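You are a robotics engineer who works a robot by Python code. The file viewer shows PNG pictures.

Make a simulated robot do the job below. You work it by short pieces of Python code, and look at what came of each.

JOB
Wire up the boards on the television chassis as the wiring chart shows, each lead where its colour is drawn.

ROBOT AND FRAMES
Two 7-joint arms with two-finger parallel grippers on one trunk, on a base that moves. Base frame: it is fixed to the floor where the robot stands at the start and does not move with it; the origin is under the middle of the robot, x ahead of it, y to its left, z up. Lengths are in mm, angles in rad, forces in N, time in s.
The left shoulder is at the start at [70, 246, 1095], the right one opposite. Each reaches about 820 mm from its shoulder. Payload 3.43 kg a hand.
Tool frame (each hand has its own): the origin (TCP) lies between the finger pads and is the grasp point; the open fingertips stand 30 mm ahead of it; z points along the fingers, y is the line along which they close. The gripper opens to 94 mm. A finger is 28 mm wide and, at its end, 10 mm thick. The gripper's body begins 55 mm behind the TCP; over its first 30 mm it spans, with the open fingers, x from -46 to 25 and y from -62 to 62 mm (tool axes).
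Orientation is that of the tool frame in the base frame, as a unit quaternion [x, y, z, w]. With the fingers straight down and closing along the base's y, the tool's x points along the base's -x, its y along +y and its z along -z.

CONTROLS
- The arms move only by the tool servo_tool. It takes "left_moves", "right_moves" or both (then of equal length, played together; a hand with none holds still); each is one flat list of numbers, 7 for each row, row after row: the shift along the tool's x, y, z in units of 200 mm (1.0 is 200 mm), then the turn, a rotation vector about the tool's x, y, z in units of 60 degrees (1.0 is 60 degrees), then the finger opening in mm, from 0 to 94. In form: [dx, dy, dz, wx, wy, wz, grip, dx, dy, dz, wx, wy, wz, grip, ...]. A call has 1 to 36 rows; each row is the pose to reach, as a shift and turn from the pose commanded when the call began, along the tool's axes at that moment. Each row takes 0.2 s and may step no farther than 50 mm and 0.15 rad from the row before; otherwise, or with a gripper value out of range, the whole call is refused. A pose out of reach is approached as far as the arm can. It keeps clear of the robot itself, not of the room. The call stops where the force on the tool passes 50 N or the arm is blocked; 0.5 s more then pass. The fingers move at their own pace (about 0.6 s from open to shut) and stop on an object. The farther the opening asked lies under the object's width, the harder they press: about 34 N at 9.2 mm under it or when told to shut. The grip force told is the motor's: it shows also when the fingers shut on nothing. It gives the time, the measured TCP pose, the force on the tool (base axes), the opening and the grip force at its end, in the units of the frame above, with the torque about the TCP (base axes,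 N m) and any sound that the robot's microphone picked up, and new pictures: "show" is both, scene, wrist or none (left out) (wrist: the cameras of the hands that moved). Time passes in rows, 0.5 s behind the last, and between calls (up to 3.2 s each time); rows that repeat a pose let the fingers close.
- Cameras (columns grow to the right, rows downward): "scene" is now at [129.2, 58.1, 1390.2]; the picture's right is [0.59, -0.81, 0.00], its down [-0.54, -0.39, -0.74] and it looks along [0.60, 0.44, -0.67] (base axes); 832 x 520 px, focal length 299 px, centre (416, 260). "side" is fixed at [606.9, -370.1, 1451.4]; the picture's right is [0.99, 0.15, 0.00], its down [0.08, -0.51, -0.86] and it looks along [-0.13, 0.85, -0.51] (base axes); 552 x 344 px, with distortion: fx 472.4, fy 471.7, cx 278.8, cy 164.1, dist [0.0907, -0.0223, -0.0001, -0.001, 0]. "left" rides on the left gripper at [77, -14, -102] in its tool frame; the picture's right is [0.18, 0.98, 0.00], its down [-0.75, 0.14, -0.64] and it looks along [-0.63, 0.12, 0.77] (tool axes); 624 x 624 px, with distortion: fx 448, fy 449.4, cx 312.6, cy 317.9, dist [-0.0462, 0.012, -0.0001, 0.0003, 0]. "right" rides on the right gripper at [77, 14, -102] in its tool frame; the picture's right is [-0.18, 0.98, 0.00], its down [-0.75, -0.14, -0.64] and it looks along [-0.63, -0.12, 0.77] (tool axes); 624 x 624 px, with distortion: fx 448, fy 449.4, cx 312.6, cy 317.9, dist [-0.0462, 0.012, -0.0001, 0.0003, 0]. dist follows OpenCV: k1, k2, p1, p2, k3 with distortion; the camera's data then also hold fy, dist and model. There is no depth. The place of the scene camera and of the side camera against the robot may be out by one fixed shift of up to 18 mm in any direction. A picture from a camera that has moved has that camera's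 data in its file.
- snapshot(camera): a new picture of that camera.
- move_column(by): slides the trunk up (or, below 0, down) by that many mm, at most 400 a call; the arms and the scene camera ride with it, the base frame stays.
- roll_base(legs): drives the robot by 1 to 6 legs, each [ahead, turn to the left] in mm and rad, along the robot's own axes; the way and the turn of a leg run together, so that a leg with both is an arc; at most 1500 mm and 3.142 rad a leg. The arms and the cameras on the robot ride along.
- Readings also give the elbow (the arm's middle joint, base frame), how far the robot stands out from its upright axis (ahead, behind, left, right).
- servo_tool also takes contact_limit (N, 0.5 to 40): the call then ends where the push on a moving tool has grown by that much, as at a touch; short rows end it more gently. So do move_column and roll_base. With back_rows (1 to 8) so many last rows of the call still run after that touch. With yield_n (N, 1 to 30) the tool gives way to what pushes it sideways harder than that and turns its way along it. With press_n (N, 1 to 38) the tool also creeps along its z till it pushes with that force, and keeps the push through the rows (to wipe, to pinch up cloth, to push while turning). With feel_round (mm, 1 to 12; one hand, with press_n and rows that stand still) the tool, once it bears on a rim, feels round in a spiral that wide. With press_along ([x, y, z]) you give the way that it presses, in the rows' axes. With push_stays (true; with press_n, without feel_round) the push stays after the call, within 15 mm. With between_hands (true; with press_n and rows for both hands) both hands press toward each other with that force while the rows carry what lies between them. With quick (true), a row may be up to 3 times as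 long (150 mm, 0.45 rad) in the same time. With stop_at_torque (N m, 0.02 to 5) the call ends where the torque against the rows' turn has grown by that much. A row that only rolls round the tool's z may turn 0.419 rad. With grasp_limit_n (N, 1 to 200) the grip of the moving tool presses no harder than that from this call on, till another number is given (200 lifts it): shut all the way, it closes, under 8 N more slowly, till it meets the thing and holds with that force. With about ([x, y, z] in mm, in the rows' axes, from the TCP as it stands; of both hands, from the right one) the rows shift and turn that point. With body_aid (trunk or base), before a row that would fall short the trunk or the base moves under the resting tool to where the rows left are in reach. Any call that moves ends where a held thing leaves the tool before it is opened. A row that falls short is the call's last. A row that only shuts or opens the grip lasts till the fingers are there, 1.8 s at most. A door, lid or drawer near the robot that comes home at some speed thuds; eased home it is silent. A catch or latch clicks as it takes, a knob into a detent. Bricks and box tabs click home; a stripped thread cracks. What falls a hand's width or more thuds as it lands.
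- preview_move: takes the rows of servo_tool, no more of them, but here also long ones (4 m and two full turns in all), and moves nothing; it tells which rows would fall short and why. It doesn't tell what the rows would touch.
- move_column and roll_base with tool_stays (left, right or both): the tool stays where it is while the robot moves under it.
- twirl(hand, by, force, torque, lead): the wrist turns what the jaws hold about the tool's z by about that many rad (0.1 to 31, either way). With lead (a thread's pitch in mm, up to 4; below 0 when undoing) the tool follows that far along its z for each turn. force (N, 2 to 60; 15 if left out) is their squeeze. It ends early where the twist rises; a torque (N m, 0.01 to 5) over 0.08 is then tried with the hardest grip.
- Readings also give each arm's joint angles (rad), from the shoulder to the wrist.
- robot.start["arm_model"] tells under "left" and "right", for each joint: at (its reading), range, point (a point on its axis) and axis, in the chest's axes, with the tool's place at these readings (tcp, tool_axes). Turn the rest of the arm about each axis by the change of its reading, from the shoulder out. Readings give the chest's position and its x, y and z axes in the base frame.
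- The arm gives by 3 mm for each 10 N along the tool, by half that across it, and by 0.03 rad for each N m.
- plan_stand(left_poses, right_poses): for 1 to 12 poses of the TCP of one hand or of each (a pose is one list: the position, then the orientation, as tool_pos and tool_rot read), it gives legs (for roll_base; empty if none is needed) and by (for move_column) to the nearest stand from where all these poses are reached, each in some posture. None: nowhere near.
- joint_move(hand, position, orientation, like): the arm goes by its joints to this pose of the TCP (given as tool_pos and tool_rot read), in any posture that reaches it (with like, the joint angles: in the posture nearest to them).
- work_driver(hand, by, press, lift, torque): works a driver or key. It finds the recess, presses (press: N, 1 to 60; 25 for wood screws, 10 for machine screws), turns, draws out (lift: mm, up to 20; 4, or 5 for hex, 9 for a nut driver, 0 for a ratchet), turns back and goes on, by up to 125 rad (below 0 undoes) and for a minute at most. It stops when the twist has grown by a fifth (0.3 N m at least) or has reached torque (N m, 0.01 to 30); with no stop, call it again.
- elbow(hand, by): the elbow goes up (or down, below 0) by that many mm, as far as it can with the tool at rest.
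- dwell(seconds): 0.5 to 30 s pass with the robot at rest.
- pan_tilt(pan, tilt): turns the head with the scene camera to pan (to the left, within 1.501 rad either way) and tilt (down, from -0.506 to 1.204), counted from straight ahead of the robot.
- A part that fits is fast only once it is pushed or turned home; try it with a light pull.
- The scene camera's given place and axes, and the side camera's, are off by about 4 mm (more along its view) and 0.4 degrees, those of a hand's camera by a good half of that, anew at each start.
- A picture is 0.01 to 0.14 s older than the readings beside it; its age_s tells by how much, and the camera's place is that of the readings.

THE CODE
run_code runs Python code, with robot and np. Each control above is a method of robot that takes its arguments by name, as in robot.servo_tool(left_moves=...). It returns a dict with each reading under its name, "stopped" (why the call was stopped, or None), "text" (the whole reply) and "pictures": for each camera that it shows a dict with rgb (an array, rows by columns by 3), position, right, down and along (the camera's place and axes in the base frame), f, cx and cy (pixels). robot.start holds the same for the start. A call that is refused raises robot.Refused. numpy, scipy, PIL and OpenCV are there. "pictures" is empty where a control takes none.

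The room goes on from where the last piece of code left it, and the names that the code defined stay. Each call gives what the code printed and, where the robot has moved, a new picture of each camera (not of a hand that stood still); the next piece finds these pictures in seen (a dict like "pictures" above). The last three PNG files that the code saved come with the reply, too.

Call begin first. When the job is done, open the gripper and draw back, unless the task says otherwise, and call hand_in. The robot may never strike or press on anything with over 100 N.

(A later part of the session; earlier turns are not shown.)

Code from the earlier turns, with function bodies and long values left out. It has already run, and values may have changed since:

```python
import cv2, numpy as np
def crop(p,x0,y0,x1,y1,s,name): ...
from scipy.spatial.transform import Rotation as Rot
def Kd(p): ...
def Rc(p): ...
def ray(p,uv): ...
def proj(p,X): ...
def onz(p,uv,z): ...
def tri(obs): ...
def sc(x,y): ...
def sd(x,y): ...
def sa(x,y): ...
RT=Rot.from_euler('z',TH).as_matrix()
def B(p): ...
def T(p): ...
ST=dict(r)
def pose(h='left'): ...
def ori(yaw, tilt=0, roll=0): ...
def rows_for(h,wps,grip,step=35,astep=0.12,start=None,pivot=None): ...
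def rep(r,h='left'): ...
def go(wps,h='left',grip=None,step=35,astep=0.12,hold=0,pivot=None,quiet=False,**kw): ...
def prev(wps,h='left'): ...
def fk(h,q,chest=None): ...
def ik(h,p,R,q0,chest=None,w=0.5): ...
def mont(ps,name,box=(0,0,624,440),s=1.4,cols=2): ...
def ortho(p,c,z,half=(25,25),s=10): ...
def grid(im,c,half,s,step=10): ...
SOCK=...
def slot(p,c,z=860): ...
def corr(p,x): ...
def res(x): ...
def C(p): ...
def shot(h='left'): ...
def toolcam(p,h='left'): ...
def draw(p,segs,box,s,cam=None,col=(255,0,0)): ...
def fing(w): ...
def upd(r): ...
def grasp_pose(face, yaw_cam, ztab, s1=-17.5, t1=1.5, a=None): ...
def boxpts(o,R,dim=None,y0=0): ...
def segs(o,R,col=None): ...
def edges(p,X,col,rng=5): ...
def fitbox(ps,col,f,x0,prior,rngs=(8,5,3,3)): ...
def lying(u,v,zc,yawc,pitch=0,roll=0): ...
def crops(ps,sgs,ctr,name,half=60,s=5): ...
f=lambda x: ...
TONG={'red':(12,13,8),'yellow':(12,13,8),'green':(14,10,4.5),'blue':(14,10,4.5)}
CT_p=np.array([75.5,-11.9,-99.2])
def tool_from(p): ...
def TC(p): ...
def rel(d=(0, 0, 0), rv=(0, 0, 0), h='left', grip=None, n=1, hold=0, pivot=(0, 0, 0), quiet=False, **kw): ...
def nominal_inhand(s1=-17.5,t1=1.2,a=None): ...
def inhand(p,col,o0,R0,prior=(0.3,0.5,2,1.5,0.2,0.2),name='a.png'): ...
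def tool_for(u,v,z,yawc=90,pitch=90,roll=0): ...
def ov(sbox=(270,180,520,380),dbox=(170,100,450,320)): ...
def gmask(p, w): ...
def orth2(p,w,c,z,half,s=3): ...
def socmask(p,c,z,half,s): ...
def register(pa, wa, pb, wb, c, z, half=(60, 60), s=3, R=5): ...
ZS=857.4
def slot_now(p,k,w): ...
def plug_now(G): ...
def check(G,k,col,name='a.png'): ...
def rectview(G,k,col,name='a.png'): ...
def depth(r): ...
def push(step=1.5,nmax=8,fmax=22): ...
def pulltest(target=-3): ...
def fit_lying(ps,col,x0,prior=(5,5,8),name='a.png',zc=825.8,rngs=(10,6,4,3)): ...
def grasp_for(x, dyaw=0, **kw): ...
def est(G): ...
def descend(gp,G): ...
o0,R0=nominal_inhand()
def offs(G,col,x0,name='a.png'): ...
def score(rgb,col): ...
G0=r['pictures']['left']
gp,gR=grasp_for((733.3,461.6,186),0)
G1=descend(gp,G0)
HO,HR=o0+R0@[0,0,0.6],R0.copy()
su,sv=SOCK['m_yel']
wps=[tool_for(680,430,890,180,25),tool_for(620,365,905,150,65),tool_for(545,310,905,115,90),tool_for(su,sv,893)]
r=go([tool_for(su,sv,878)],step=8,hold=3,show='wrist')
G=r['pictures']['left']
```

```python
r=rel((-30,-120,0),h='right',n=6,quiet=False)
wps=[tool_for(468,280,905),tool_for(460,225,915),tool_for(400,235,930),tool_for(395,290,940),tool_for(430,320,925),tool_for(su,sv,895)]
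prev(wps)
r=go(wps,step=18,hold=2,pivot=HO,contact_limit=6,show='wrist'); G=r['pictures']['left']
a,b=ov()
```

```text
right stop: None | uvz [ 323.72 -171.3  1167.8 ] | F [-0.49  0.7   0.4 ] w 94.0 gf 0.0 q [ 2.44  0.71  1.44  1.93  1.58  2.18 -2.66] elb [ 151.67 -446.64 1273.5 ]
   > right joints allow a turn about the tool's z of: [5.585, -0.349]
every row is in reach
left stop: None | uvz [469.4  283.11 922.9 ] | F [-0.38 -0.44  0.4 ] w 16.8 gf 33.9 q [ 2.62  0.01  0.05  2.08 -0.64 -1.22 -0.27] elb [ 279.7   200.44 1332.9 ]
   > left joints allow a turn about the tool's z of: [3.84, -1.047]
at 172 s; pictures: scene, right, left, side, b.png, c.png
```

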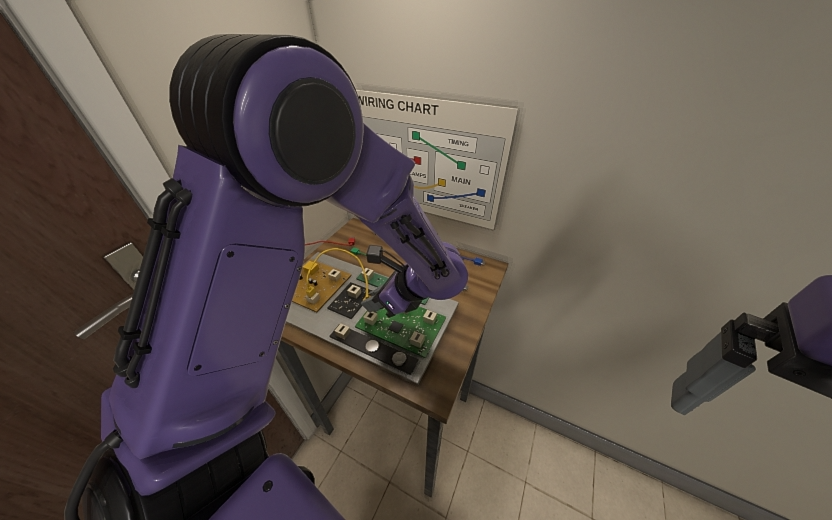

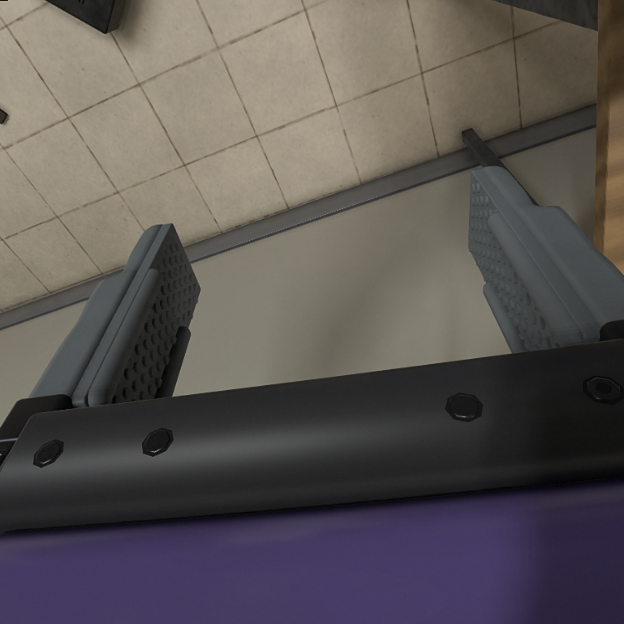

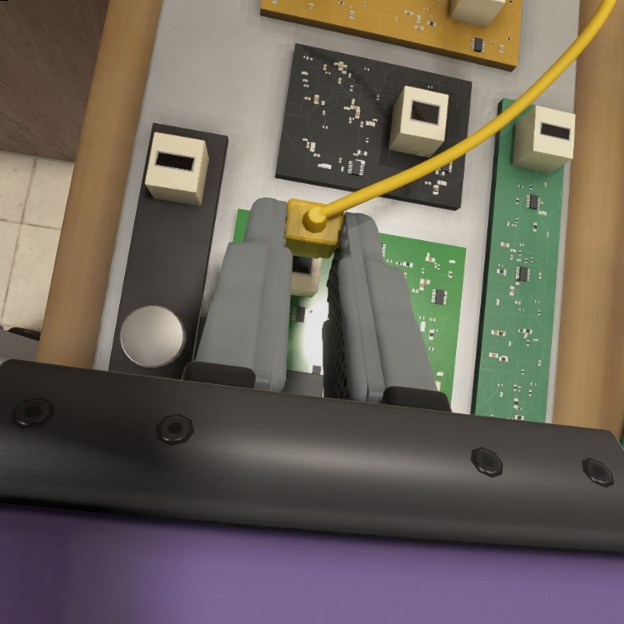

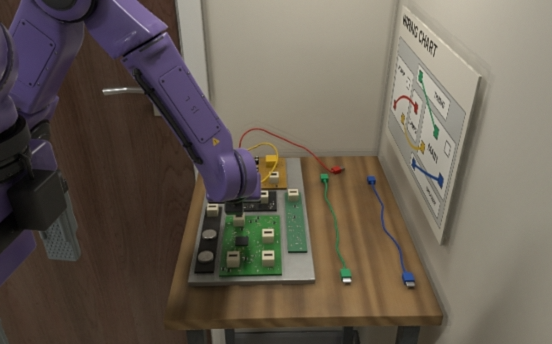

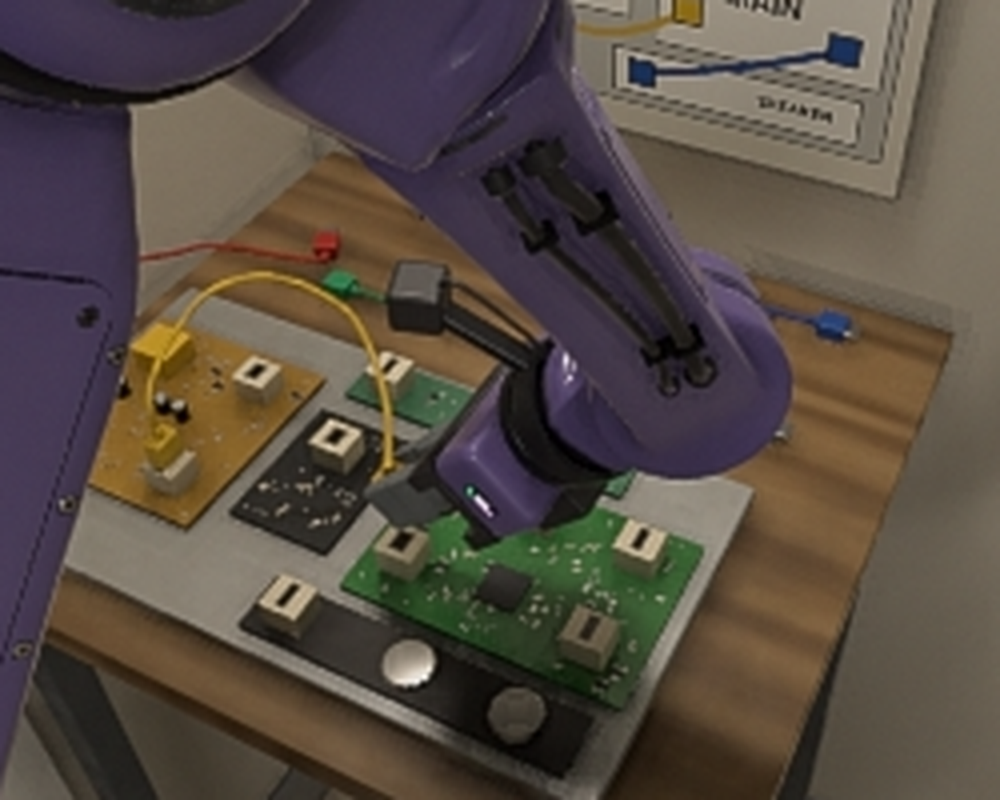

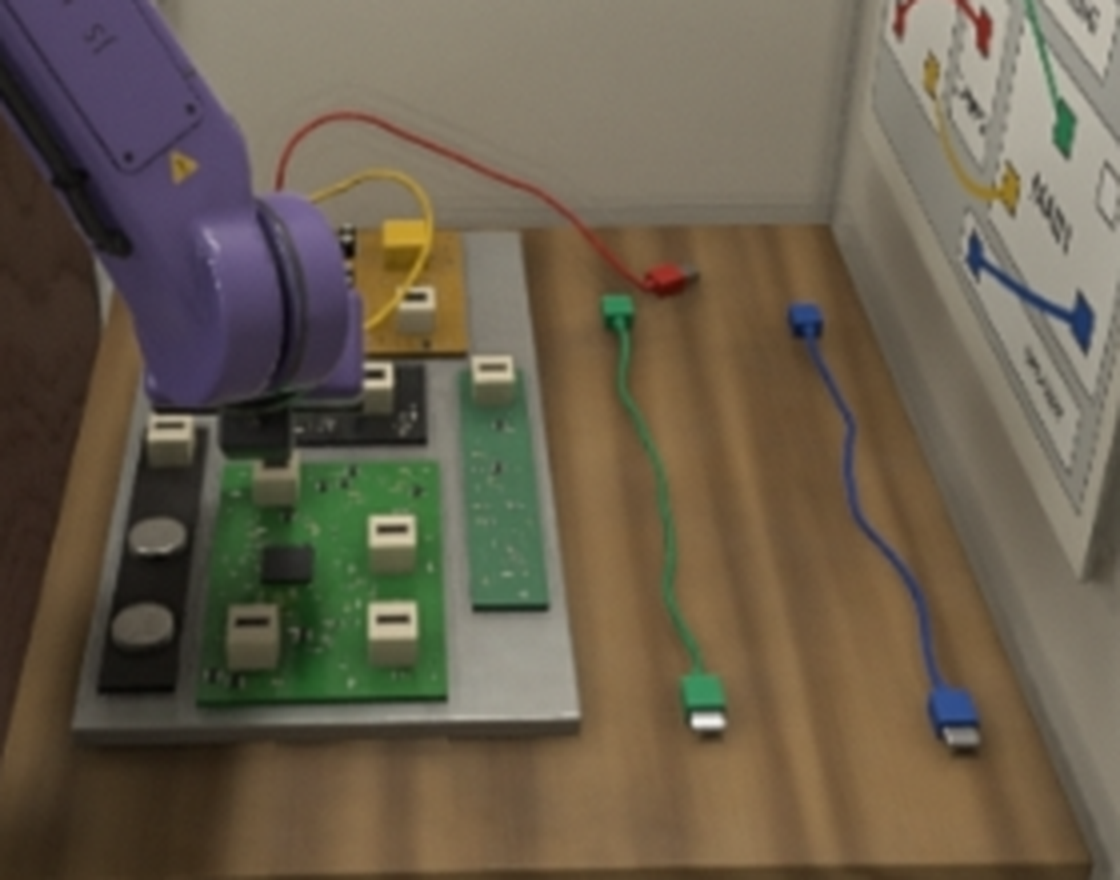

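```python
HO,HR=o0+R0@[0,0,0.95],R0.copy()
def hover(k,col,G,h=3.5,off=(0,0)):
    p,R=est(G); o=T(p+R@HO); Rp=RT.T@R@HR; tip=o-Rp[:,1]*TONG[col][1]
    d=np.r_[np.array(SOCK[k])+off,ZS+h]-tip
    yaw=90 if Rp[0,0]>0 else 270
    Rw=RT.T@lying(0,0,0,yaw,90)[1]; rv=np.degrees(Rot.from_matrix(Rw@Rp.T).as_rotvec())
    print('move',d,'turn',rv)
    r=rel(d,rv=rv,pivot=HO-TONG[col][1]*HR[:,1],n=max(2,int(np.linalg.norm(d)/5)),hold=4,contact_limit=5,show='wrist'); G=r['pictures']['left']
    rectview(G,k,col); return G
G=hover('m_yel','yellow',G)
```

```text
move [  0.3   -0.55 -20.51] turn [-0.03 -0.24 -0.26]
left stop: None | uvz [470.09 283.6  903.6 ] | F [ 0.13 -0.43  0.1 ] w 16.8 gf 34.1 q [ 2.55  0.01  0.05  2.07 -0.68 -1.19 -0.23] elb [ 293.41  201.56 1318.4 ]
   > left joints allow a turn about the tool's z of: [3.84, -1.047]
tip [469.35 310.06 862.18]
at 174 s; pictures: scene, left, side, a.png
```

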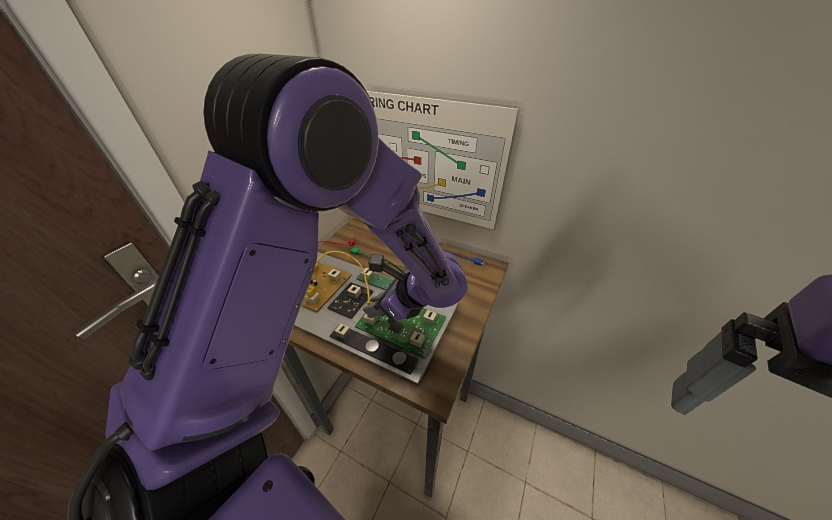

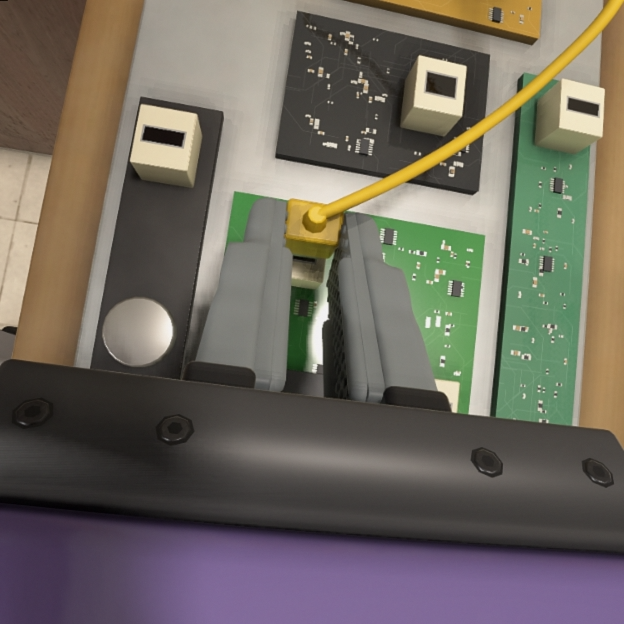

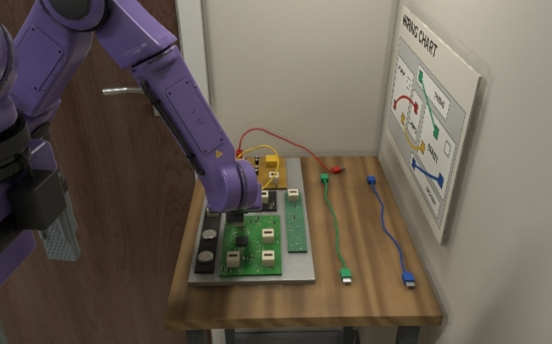

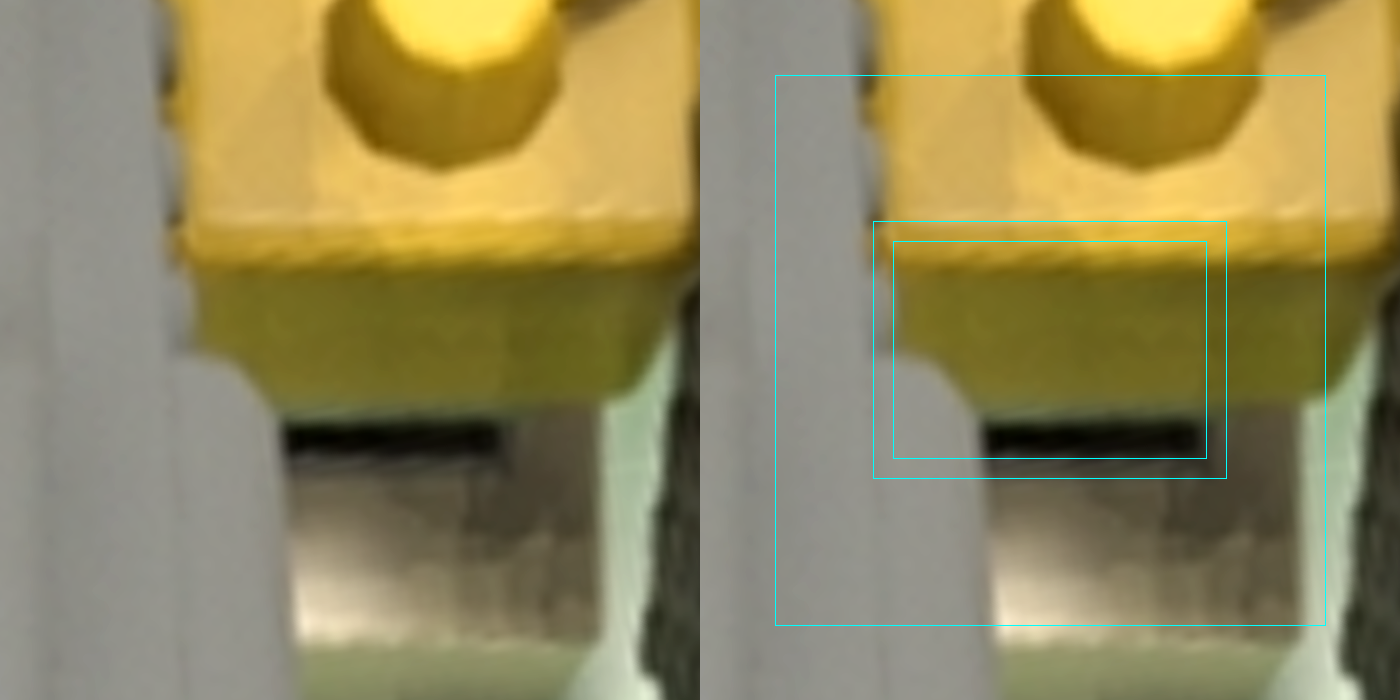

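```python
def insert(col,d=(0,0),down=17):
    r=rel((d[0],d[1],0),quiet=True)
    r=rel((0,0,-down),n=down,contact_limit=6,show='wrist',quiet=True); print(r['stopped'],[l for l in r['text'].split('\n') if 'heard' in l]); G=depth(r)
    hh=T(est(G)[0]+est(G)[1]@HO)[2]-ZS
    if hh>TONG[col][1]-3.2: print('NOT ENTERED',hh); return G,False
    snap='snap' in r['text']
    for i in range(10):
        r=rel((0,0,-2),hold=2,quiet=True,show='wrist'); F=T(ST['left_wrist_force']); hd=[l for l in r['text'].split('\n') if 'heard' in l]
        print(i,'F',F,hd,end=''); G=depth(r); snap|=any('snap' in l for l in hd)
        if r['stopped'] or F[2]>22 or (snap and F[2]>13): break
    return G,snap
G,ok=insert('yellow',(-0.4,0)); print(ok)
if ok: G=pulltest()
```

```text
stopped in row 15 (left hand): the force on the tool changed by as much as was asked; the commanded pose now lies on the row's line, as far along as the tool got []
  face above socket: cam 6.7  reading 6.2 torque [0.02 0.02 0.04]
0 F [0.26 0.87 5.7 ] []  face above socket: cam 6.8  reading 6.2 torque [ 0.13 -0.01  0.  ]
1 F [-0.47  2.52  9.5 ] []  face above socket: cam 5.9  reading 4.4 torque [0.31 0.02 0.  ]
2 F [-0.41  1.7  11.  ] []  face above socket: cam 6.1  reading 3.6 torque [ 0.39 -0.01  0.02]
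3 F [-0.18  1.25  8.6 ] ['heard: snap']  face above socket: cam 3.4  reading 0.4 torque [0.31 0.01 0.05]
4 F [-0.11  2.25 12.  ] []  face above socket: cam -0.7  reading -0.6 torque [ 0.34  0.06 -0.01]
5 F [-1.7   4.16 16.  ] []  face above socket: cam 0.7  reading -0.7 torque [ 0.44  0.14 -0.01]
True
pull F [1.61 3.37 6.5 ] []  face above socket: cam 0.5  reading -0.6 torque [ 0.33  0.03 -0.02]
pull F [-0.61  2.85  0.5 ] []  face above socket: cam -0.0  reading -0.6 torque [0.14 0.08 0.01]
pull F [-1.88  1.45 -5.3 ] []  face above socket: cam 1.6  reading -0.3 torque [-0.04  0.07  0.09]
relax F [-3.05  1.15  0.8 ]  face above socket: cam 1.3  reading -0.1 torque [0.07 0.07 0.05]
at 185 s; pictures: scene, left, side
```

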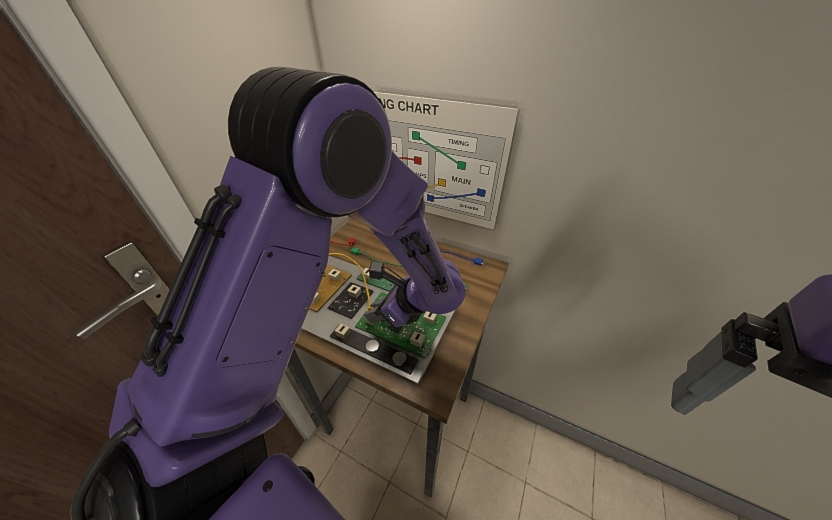

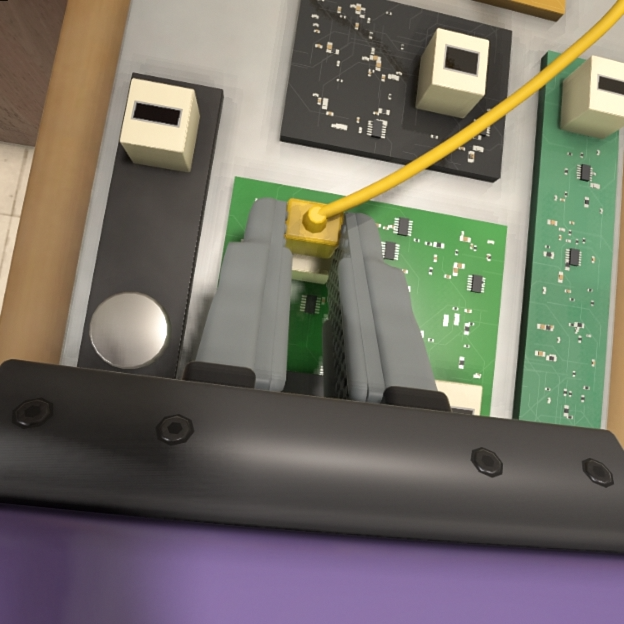

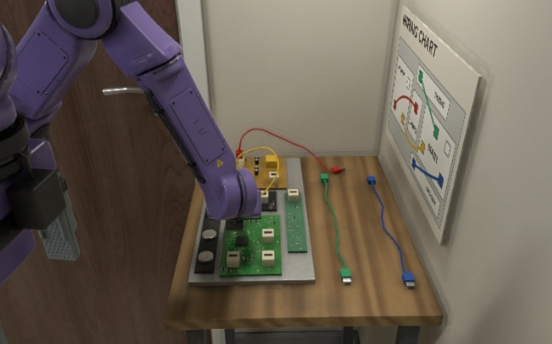

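```python
def release(back=(0,-1),g=34):
    r=rel(grip=g,hold=4,quiet=True); p,R=pose()
    return go([(p+B((back[0]*30,back[1]*30,30)),R),(p+B((back[0]*60,back[1]*60,90)),R)],step=15,hold=1,quiet=True)
release()
r=go([(B((500,390,1040)),ori(90,35))],grip=94,hold=3,show='wrist'); Ga=r['pictures']['left']
r=go([(B((600,430,1030)),ori(90,35))],hold=3,show='wrist'); Gb=r['pictures']['left']
mont([Ga,Gb],'a.png')
a,b=ov()
```

```text
left stop: None | uvz [ 499.75  393.3  1040.5 ] | F [-0.32  1.07  0.9 ] w 93.7 gf 0.1 q [ 2.96  0.34 -0.16  1.94 -0.63 -1.4  -0.7 ] elb [ 205.6   318.94 1355.3 ]
   > left joints allow a turn about the tool's z of: [2.269, -2.618]
left stop: None | uvz [ 599.12  428.35 1030.  ] | F [-0.56  0.3   0.3 ] w 93.7 gf 0.0 q [ 2.62  0.41 -0.1   1.48 -0.59 -1.44 -0.85] elb [ 287.53  319.91 1307.1 ]
   > left joints allow a turn about the tool's z of: [2.618, -4.712]
at 192 s; pictures: scene, left, side, a.png, b.png, c.png
```

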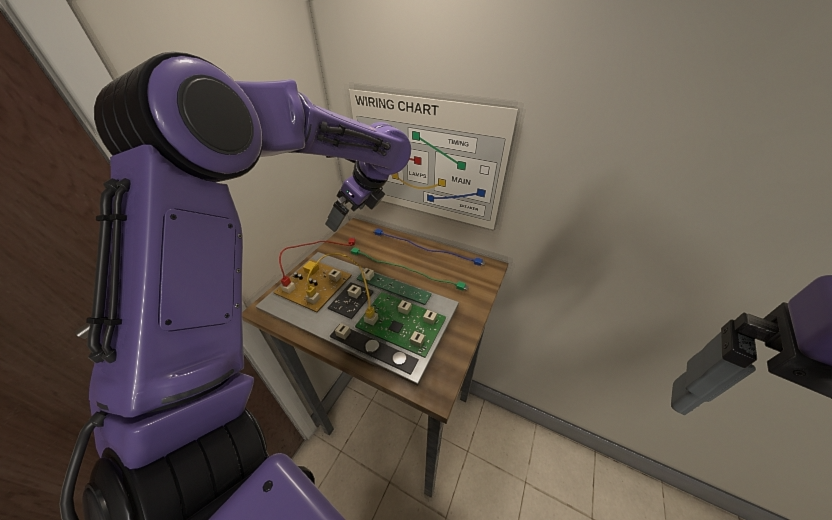

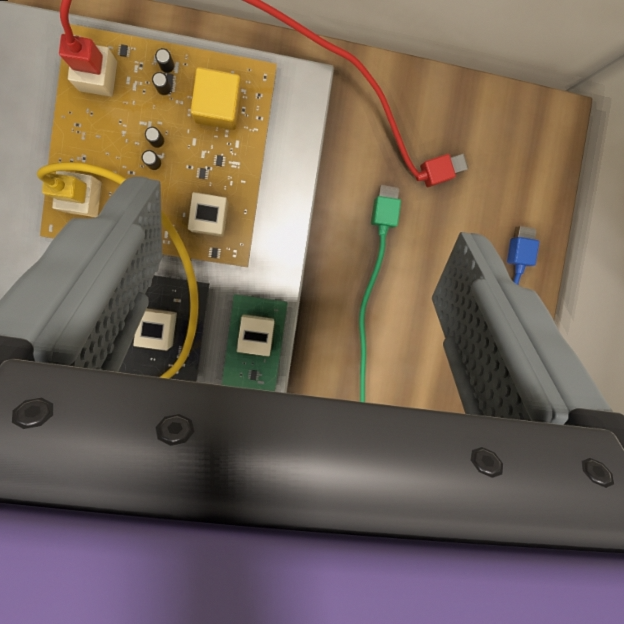

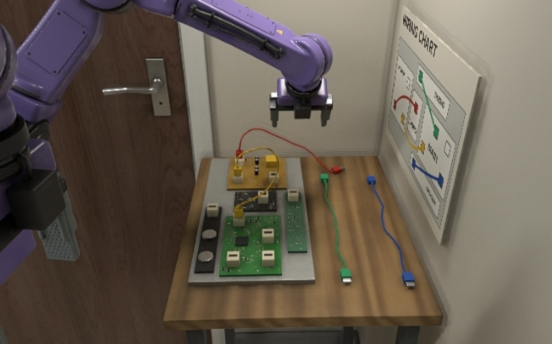

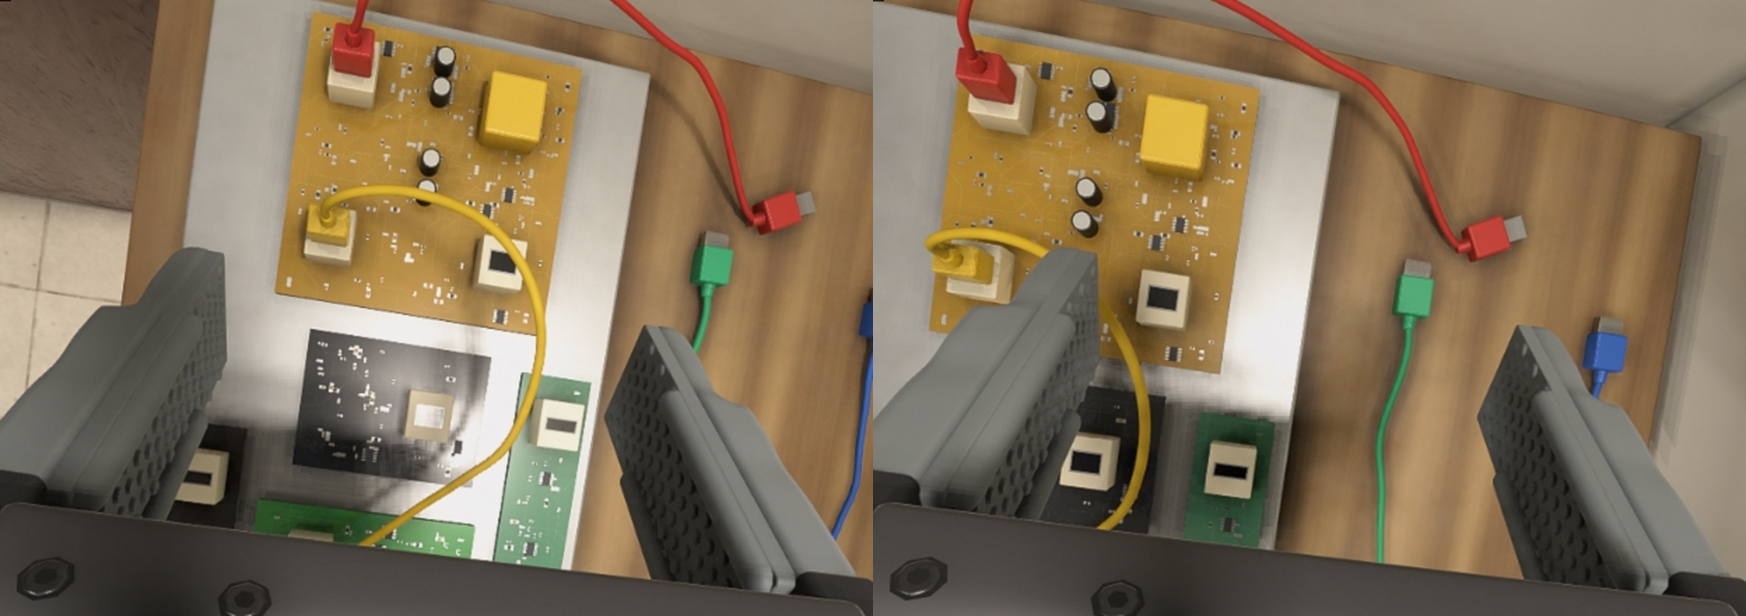

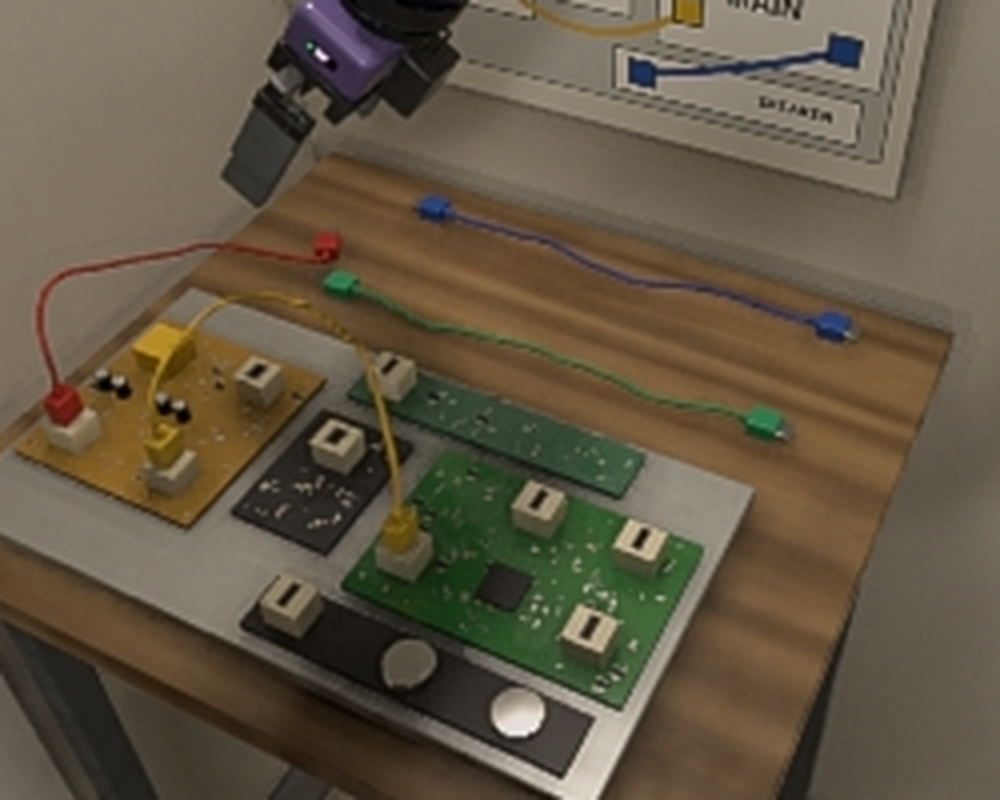

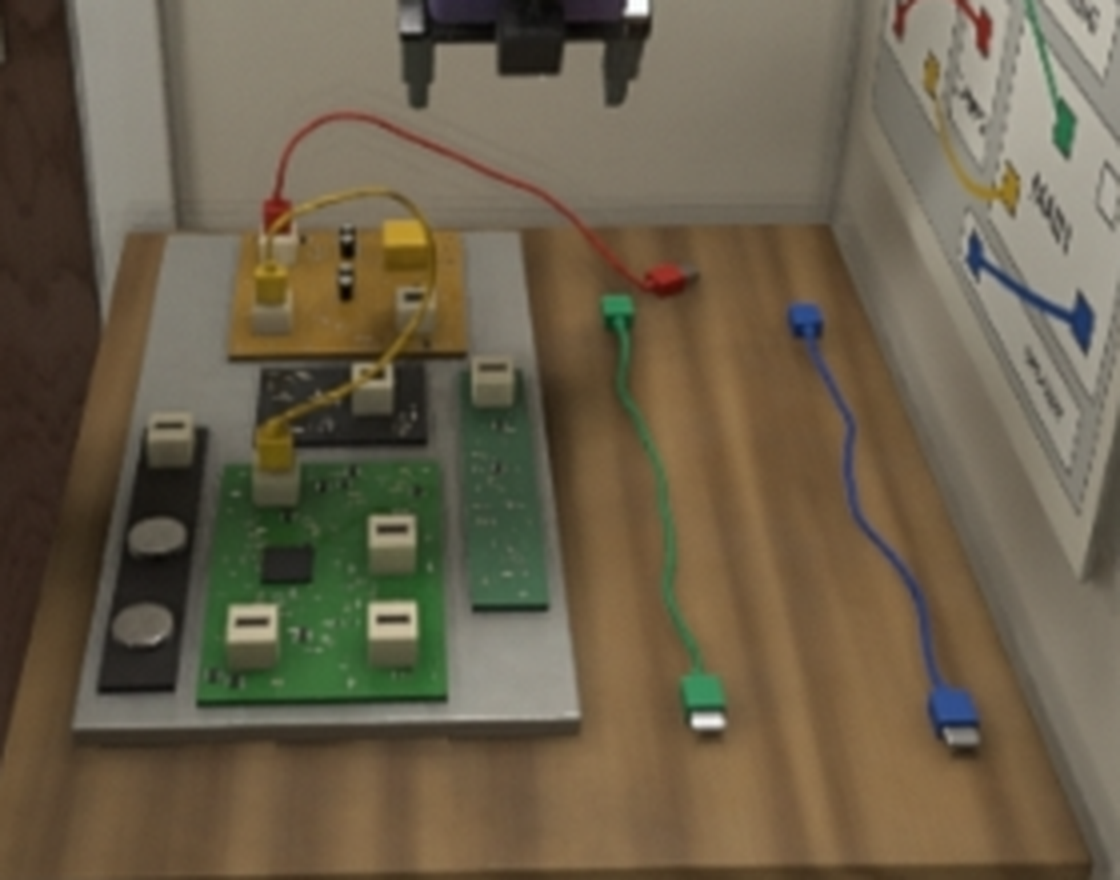

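```python
def trace(pa,pts,pb,polyb,zr=(850,1000)):
    polyb=np.array(polyb,float); dense=np.vstack([np.linspace(p,q,30) for p,q in zip(polyb[:-1],polyb[1:])])
    for uv in pts:
        zs=np.arange(*zr,1.); X=np.array([onz(pa,uv,z) for z in zs]); w=proj(pb,X)
        dd=np.linalg.norm(w[:,None]-dense[None],axis=2).min(1); i=dd.argmin(); print(T(X[i]),round(dd[i],1))
pts=[(x/1.4,y/1.4) for x,y in [(380,189),(450,202),(500,233),(533,290),(541,350),(525,420),(495,460),(440,498),(380,538)]]
poly=[(270+x/4-.5,180+y/4-.5) for x,y in [(153,420),(152,385),(170,345),(200,312),(245,296),(295,300),(340,325),(368,360),(385,420),(395,470),(400,510)]]
trace(C(Ga),pts,a,poly,(880,980))
rL=fit_lying([C(Ga),C(Gb)],'red',(710.7,535.5,205))
```

```text
[479.96 474.07 915.  ] 0.1
[506.62 470.64 926.  ] 0.1
[527.27 462.97 925.  ] 0.2
[544.   444.59 922.  ] 0.2
[552.96 423.05 914.  ] 0.1
[558.57 393.66 884.  ] 0.1
[543.67 375.2  902.  ] 1.3
[520.53 358.34 917.  ] 0.1
[496.02 352.97 975.  ] 0.1
red fit [709.18 535.19 208.8 ] n [20, 24] rms 0.63
at 192 s; pictures: a.png
```

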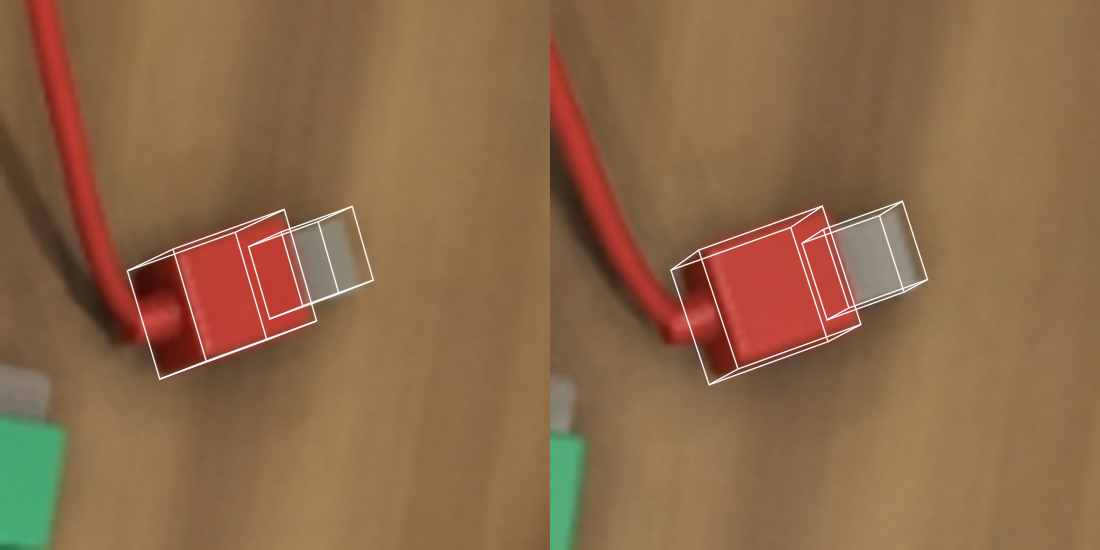

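```python
rL=np.array([709.5,535.2,208.8])
gp,gR=grasp_for(rL,1); print(T(gp),'cam',T(gp+gR@CT_p))
wps=[(B((660,470,1030)),ori(150,-5)),(gp+[0,0,140],gR)]
prev(wps+[(gp,gR)])
r=go(wps,grip=34,hold=1,quiet=True)
r=go([(gp+[0,0,45],gR)],step=15,hold=3,contact_limit=4,show='wrist'); G0=r['pictures']['left']
x=fit_lying([C(G0)],'red',rL)
a,b=ov()
```

```text
[684.39 521.06 852.41] cam [583.11 449.34 869.17]
every row is in reach
left stop: None | uvz [685.83 521.31 897.1 ] | F [0.31 0.05 0.7 ] w 34.1 gf 0.1 q [ 2.3   0.45 -0.45  1.42 -0.07 -0.01  0.18] elb [ 338.88  331.1  1244.5 ]
   > left joints allow a turn about the tool's z of: [5.934, -4.189]
red fit [710.63 535.77 209.47] n [47] rms 0.61
at 201 s; pictures: scene, left, side, a.png, b.png, c.png
```

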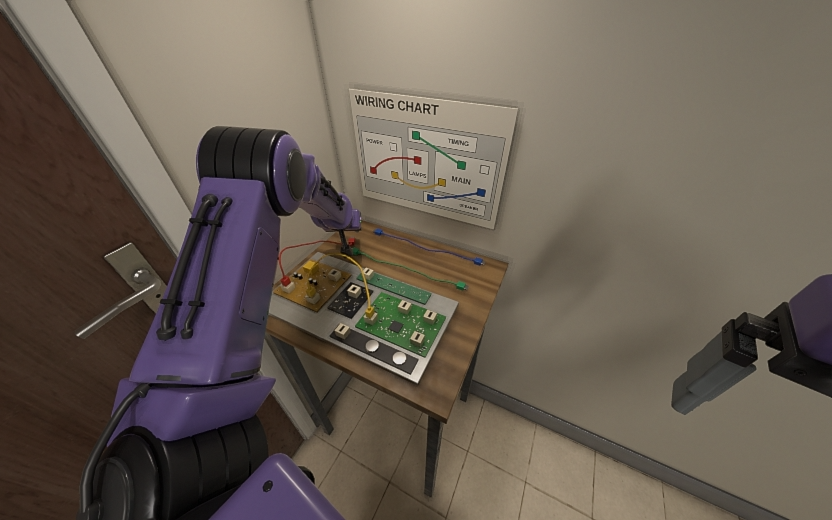

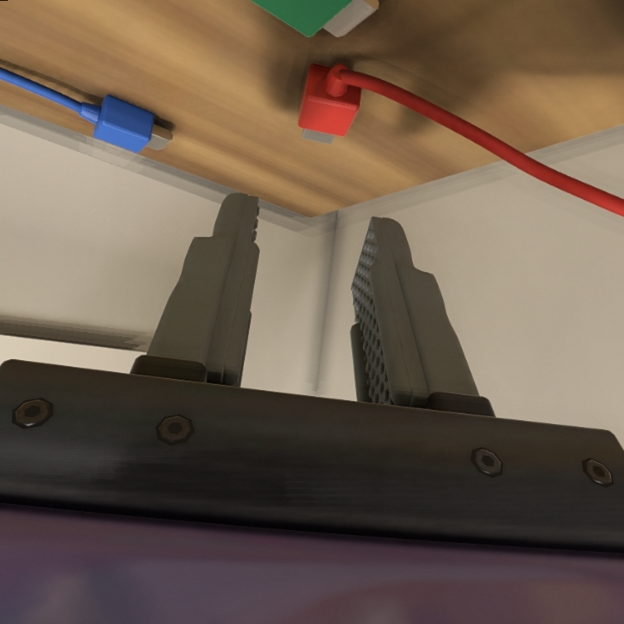

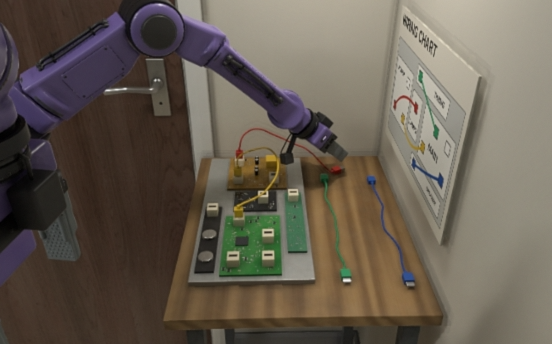

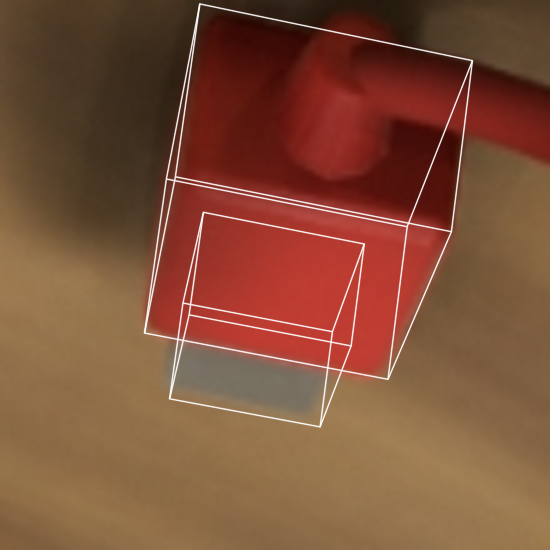

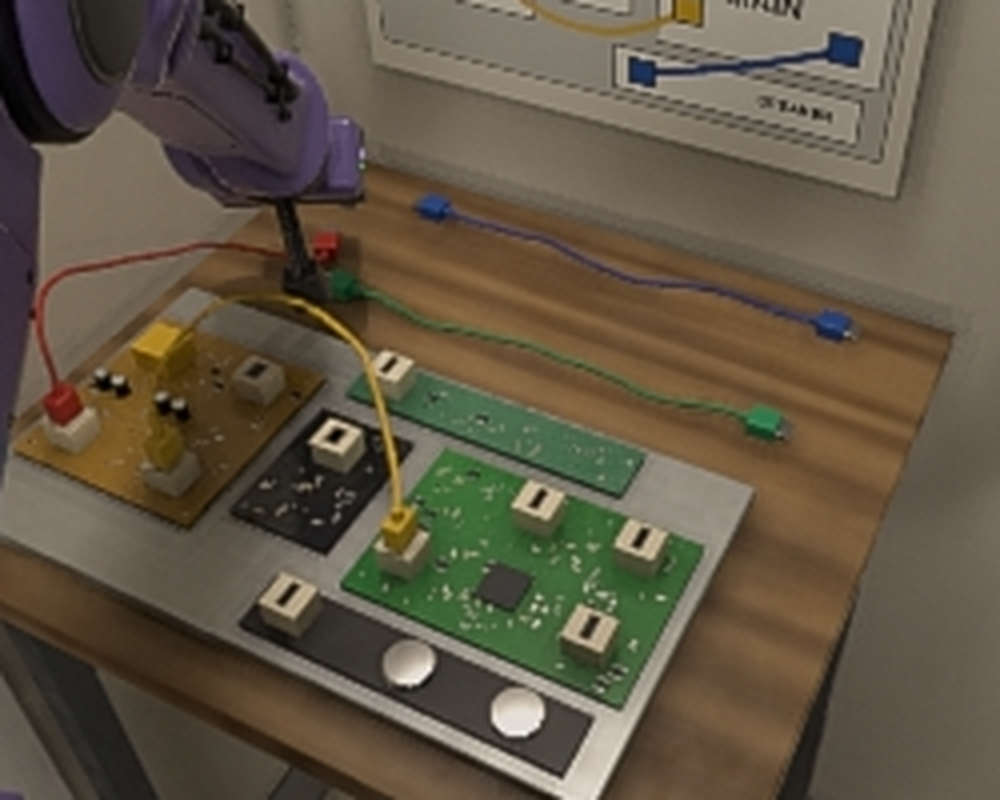

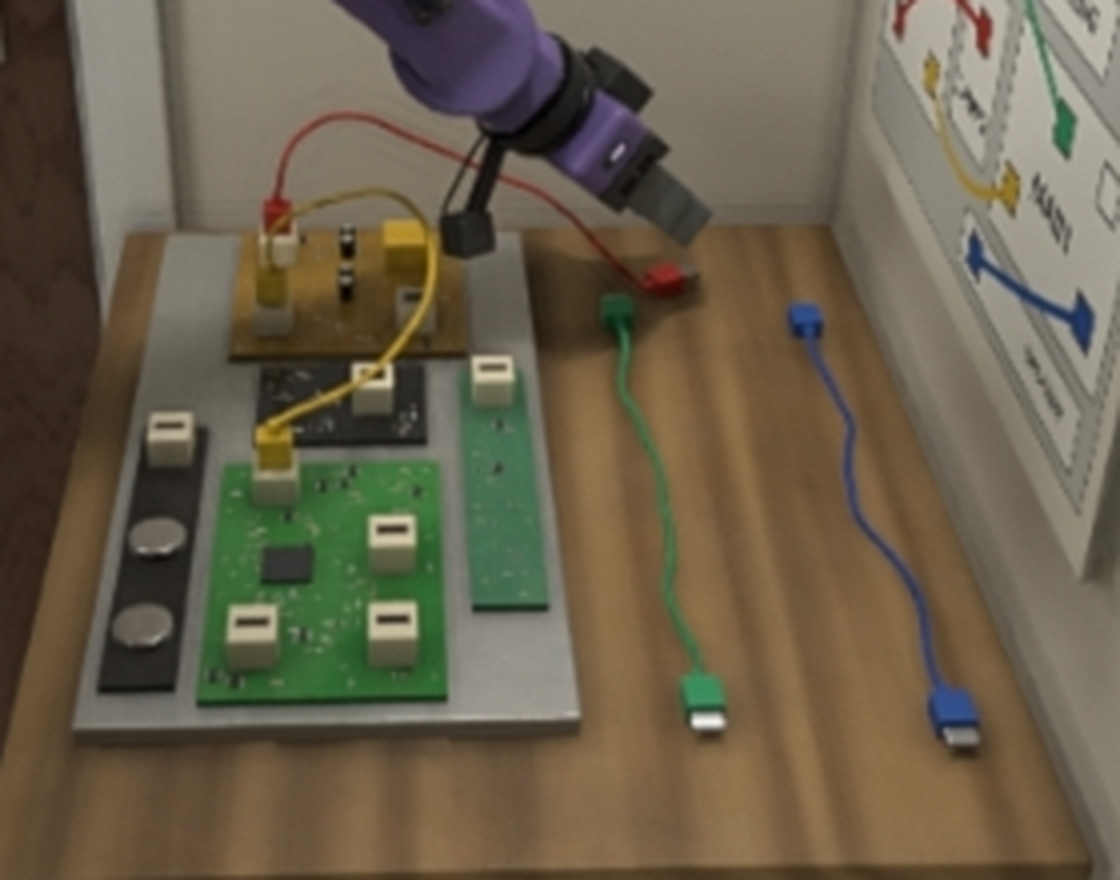

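```python
gp,gR=grasp_for((710.2,535.5,209.5),0.3)
G1=descend(gp,G0); print(T(est(G1)[0]),T(gp))
x,d=offs(G1,'red',(710.2,535.5,209.5))
```

```text
corr [ -0.18   0.5  -44.7 ]
stopped in row 10 (left hand): the force on the tool changed by as much as was asked; the commanded pose now lies on the row's line, as far along as the tool got corner [694.18 527.61 820.37]
left stop: None | uvz [686.25 521.95 851.6 ] | F [ 0.62 -0.52 -1.2 ] w 34.1 gf 0.1 q [ 2.18  0.48 -0.41  1.38 -0.09  0.06  0.17] elb [ 357.72  332.52 1218.5 ]
   > left joints allow a turn about the tool's z of: [5.76, -5.061]
[684.57 521.59 852.11] [685.17 521.23 852.41]
red fit [708.41 536.03 209.86   0.85] n [44] rms 0.90
offset from the planned place [0.5  0.59 0.88]
at 207 s; pictures: scene, left, side, a.png
```

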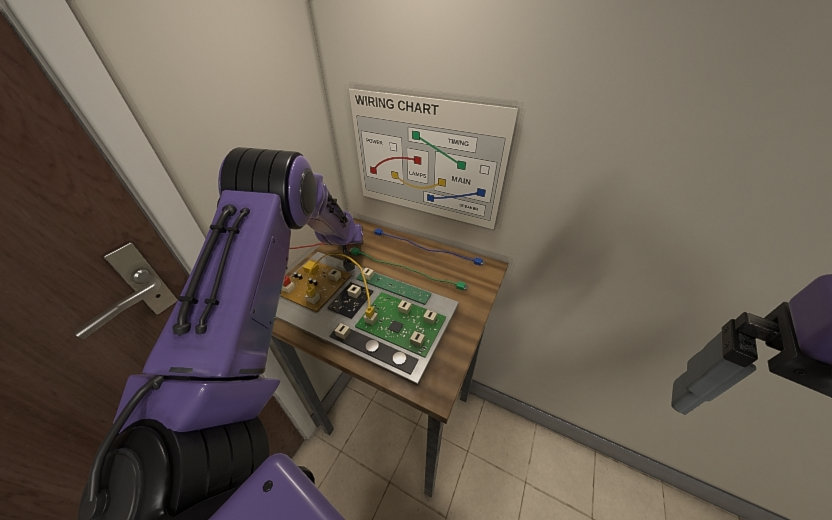

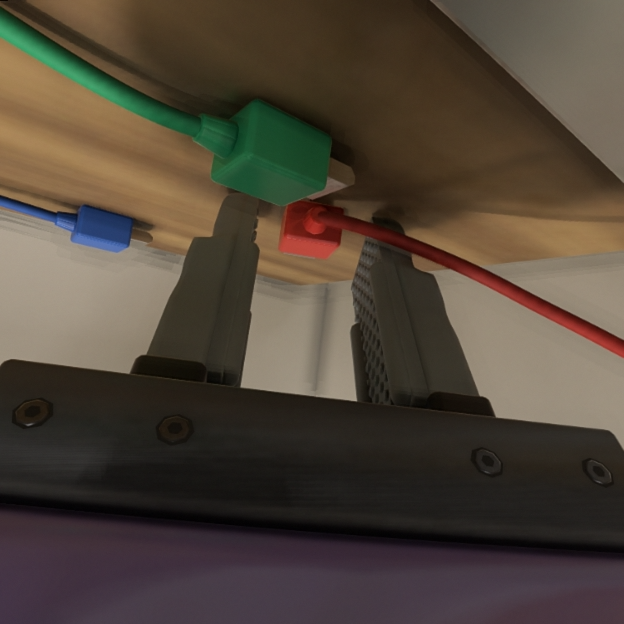

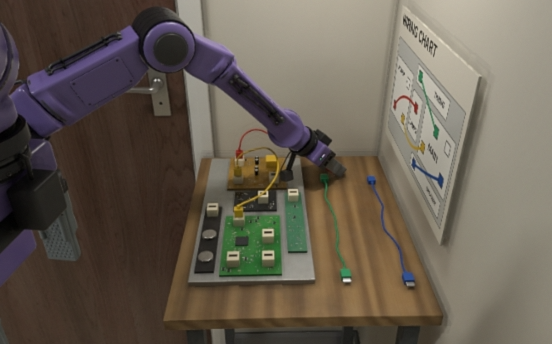

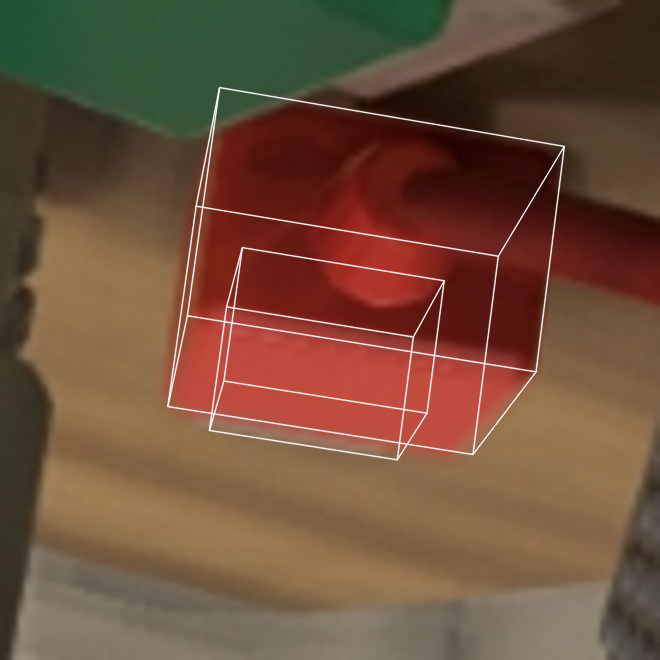

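```python
r=rel(grip=0,hold=5,show='wrist')
r=rel((-12,-5,60),n=6,hold=2,show='wrist'); G=r['pictures']['left']
HO,HR=inhand(G,'red',o0,R0,name='b.png')
su,sv=SOCK['lamp']
wps=[tool_for(675,505,915,200,25),tool_for(625,440,945,160,62),tool_for(570,395,950,120,90),tool_for(su,sv,948)]
prev(wps)
r=go(wps,step=20,astep=0.11,hold=3,pivot=HO,show='wrist'); G=r['pictures']['left']
HO,HR=inhand(G,'red',o0,R0,name='a.png')
a,b=ov()
```

```text
left stop: None | uvz [686.52 521.8  851.5 ] | F [ 0.27  0.97 -1.6 ] w 16.7 gf 33.9 q [ 2.17  0.47 -0.41  1.37 -0.07  0.06  0.17] elb [ 356.62  329.77 1216.6 ]
   > left joints allow a turn about the tool's z of: [5.76, -5.061]
left stop: None | uvz [674.23 516.06 911.9 ] | F [-0.14  0.33  0.6 ] w 16.7 gf 34.4 q [ 2.37  0.41 -0.49  1.5  -0.07 -0.01  0.18] elb [ 332.96  321.79 1260.8 ]
   > left joints allow a turn about the tool's z of: [5.934, -5.76]
red fit [ 0.1  -0.26  1.23  0.72 -0.07 -0.03] n [36] rms 0.90
every row is in reach
left stop: None | uvz [517.63 363.62 976.  ] | F [ 0.24 -0.35 -0.4 ] w 16.7 gf 34.2 q [ 2.71  0.28 -0.05  1.93 -0.76 -1.38 -0.44] elb [ 265.06  284.91 1334.2 ]
   > left joints allow a turn about the tool's z of: [3.316, -2.269]
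red fit [ 0.17 -0.23  1.16  0.33 -0.04  0.01] n [22] rms 0.93
at 216 s; pictures: scene, left, side, a.png, b.png, c.png
```

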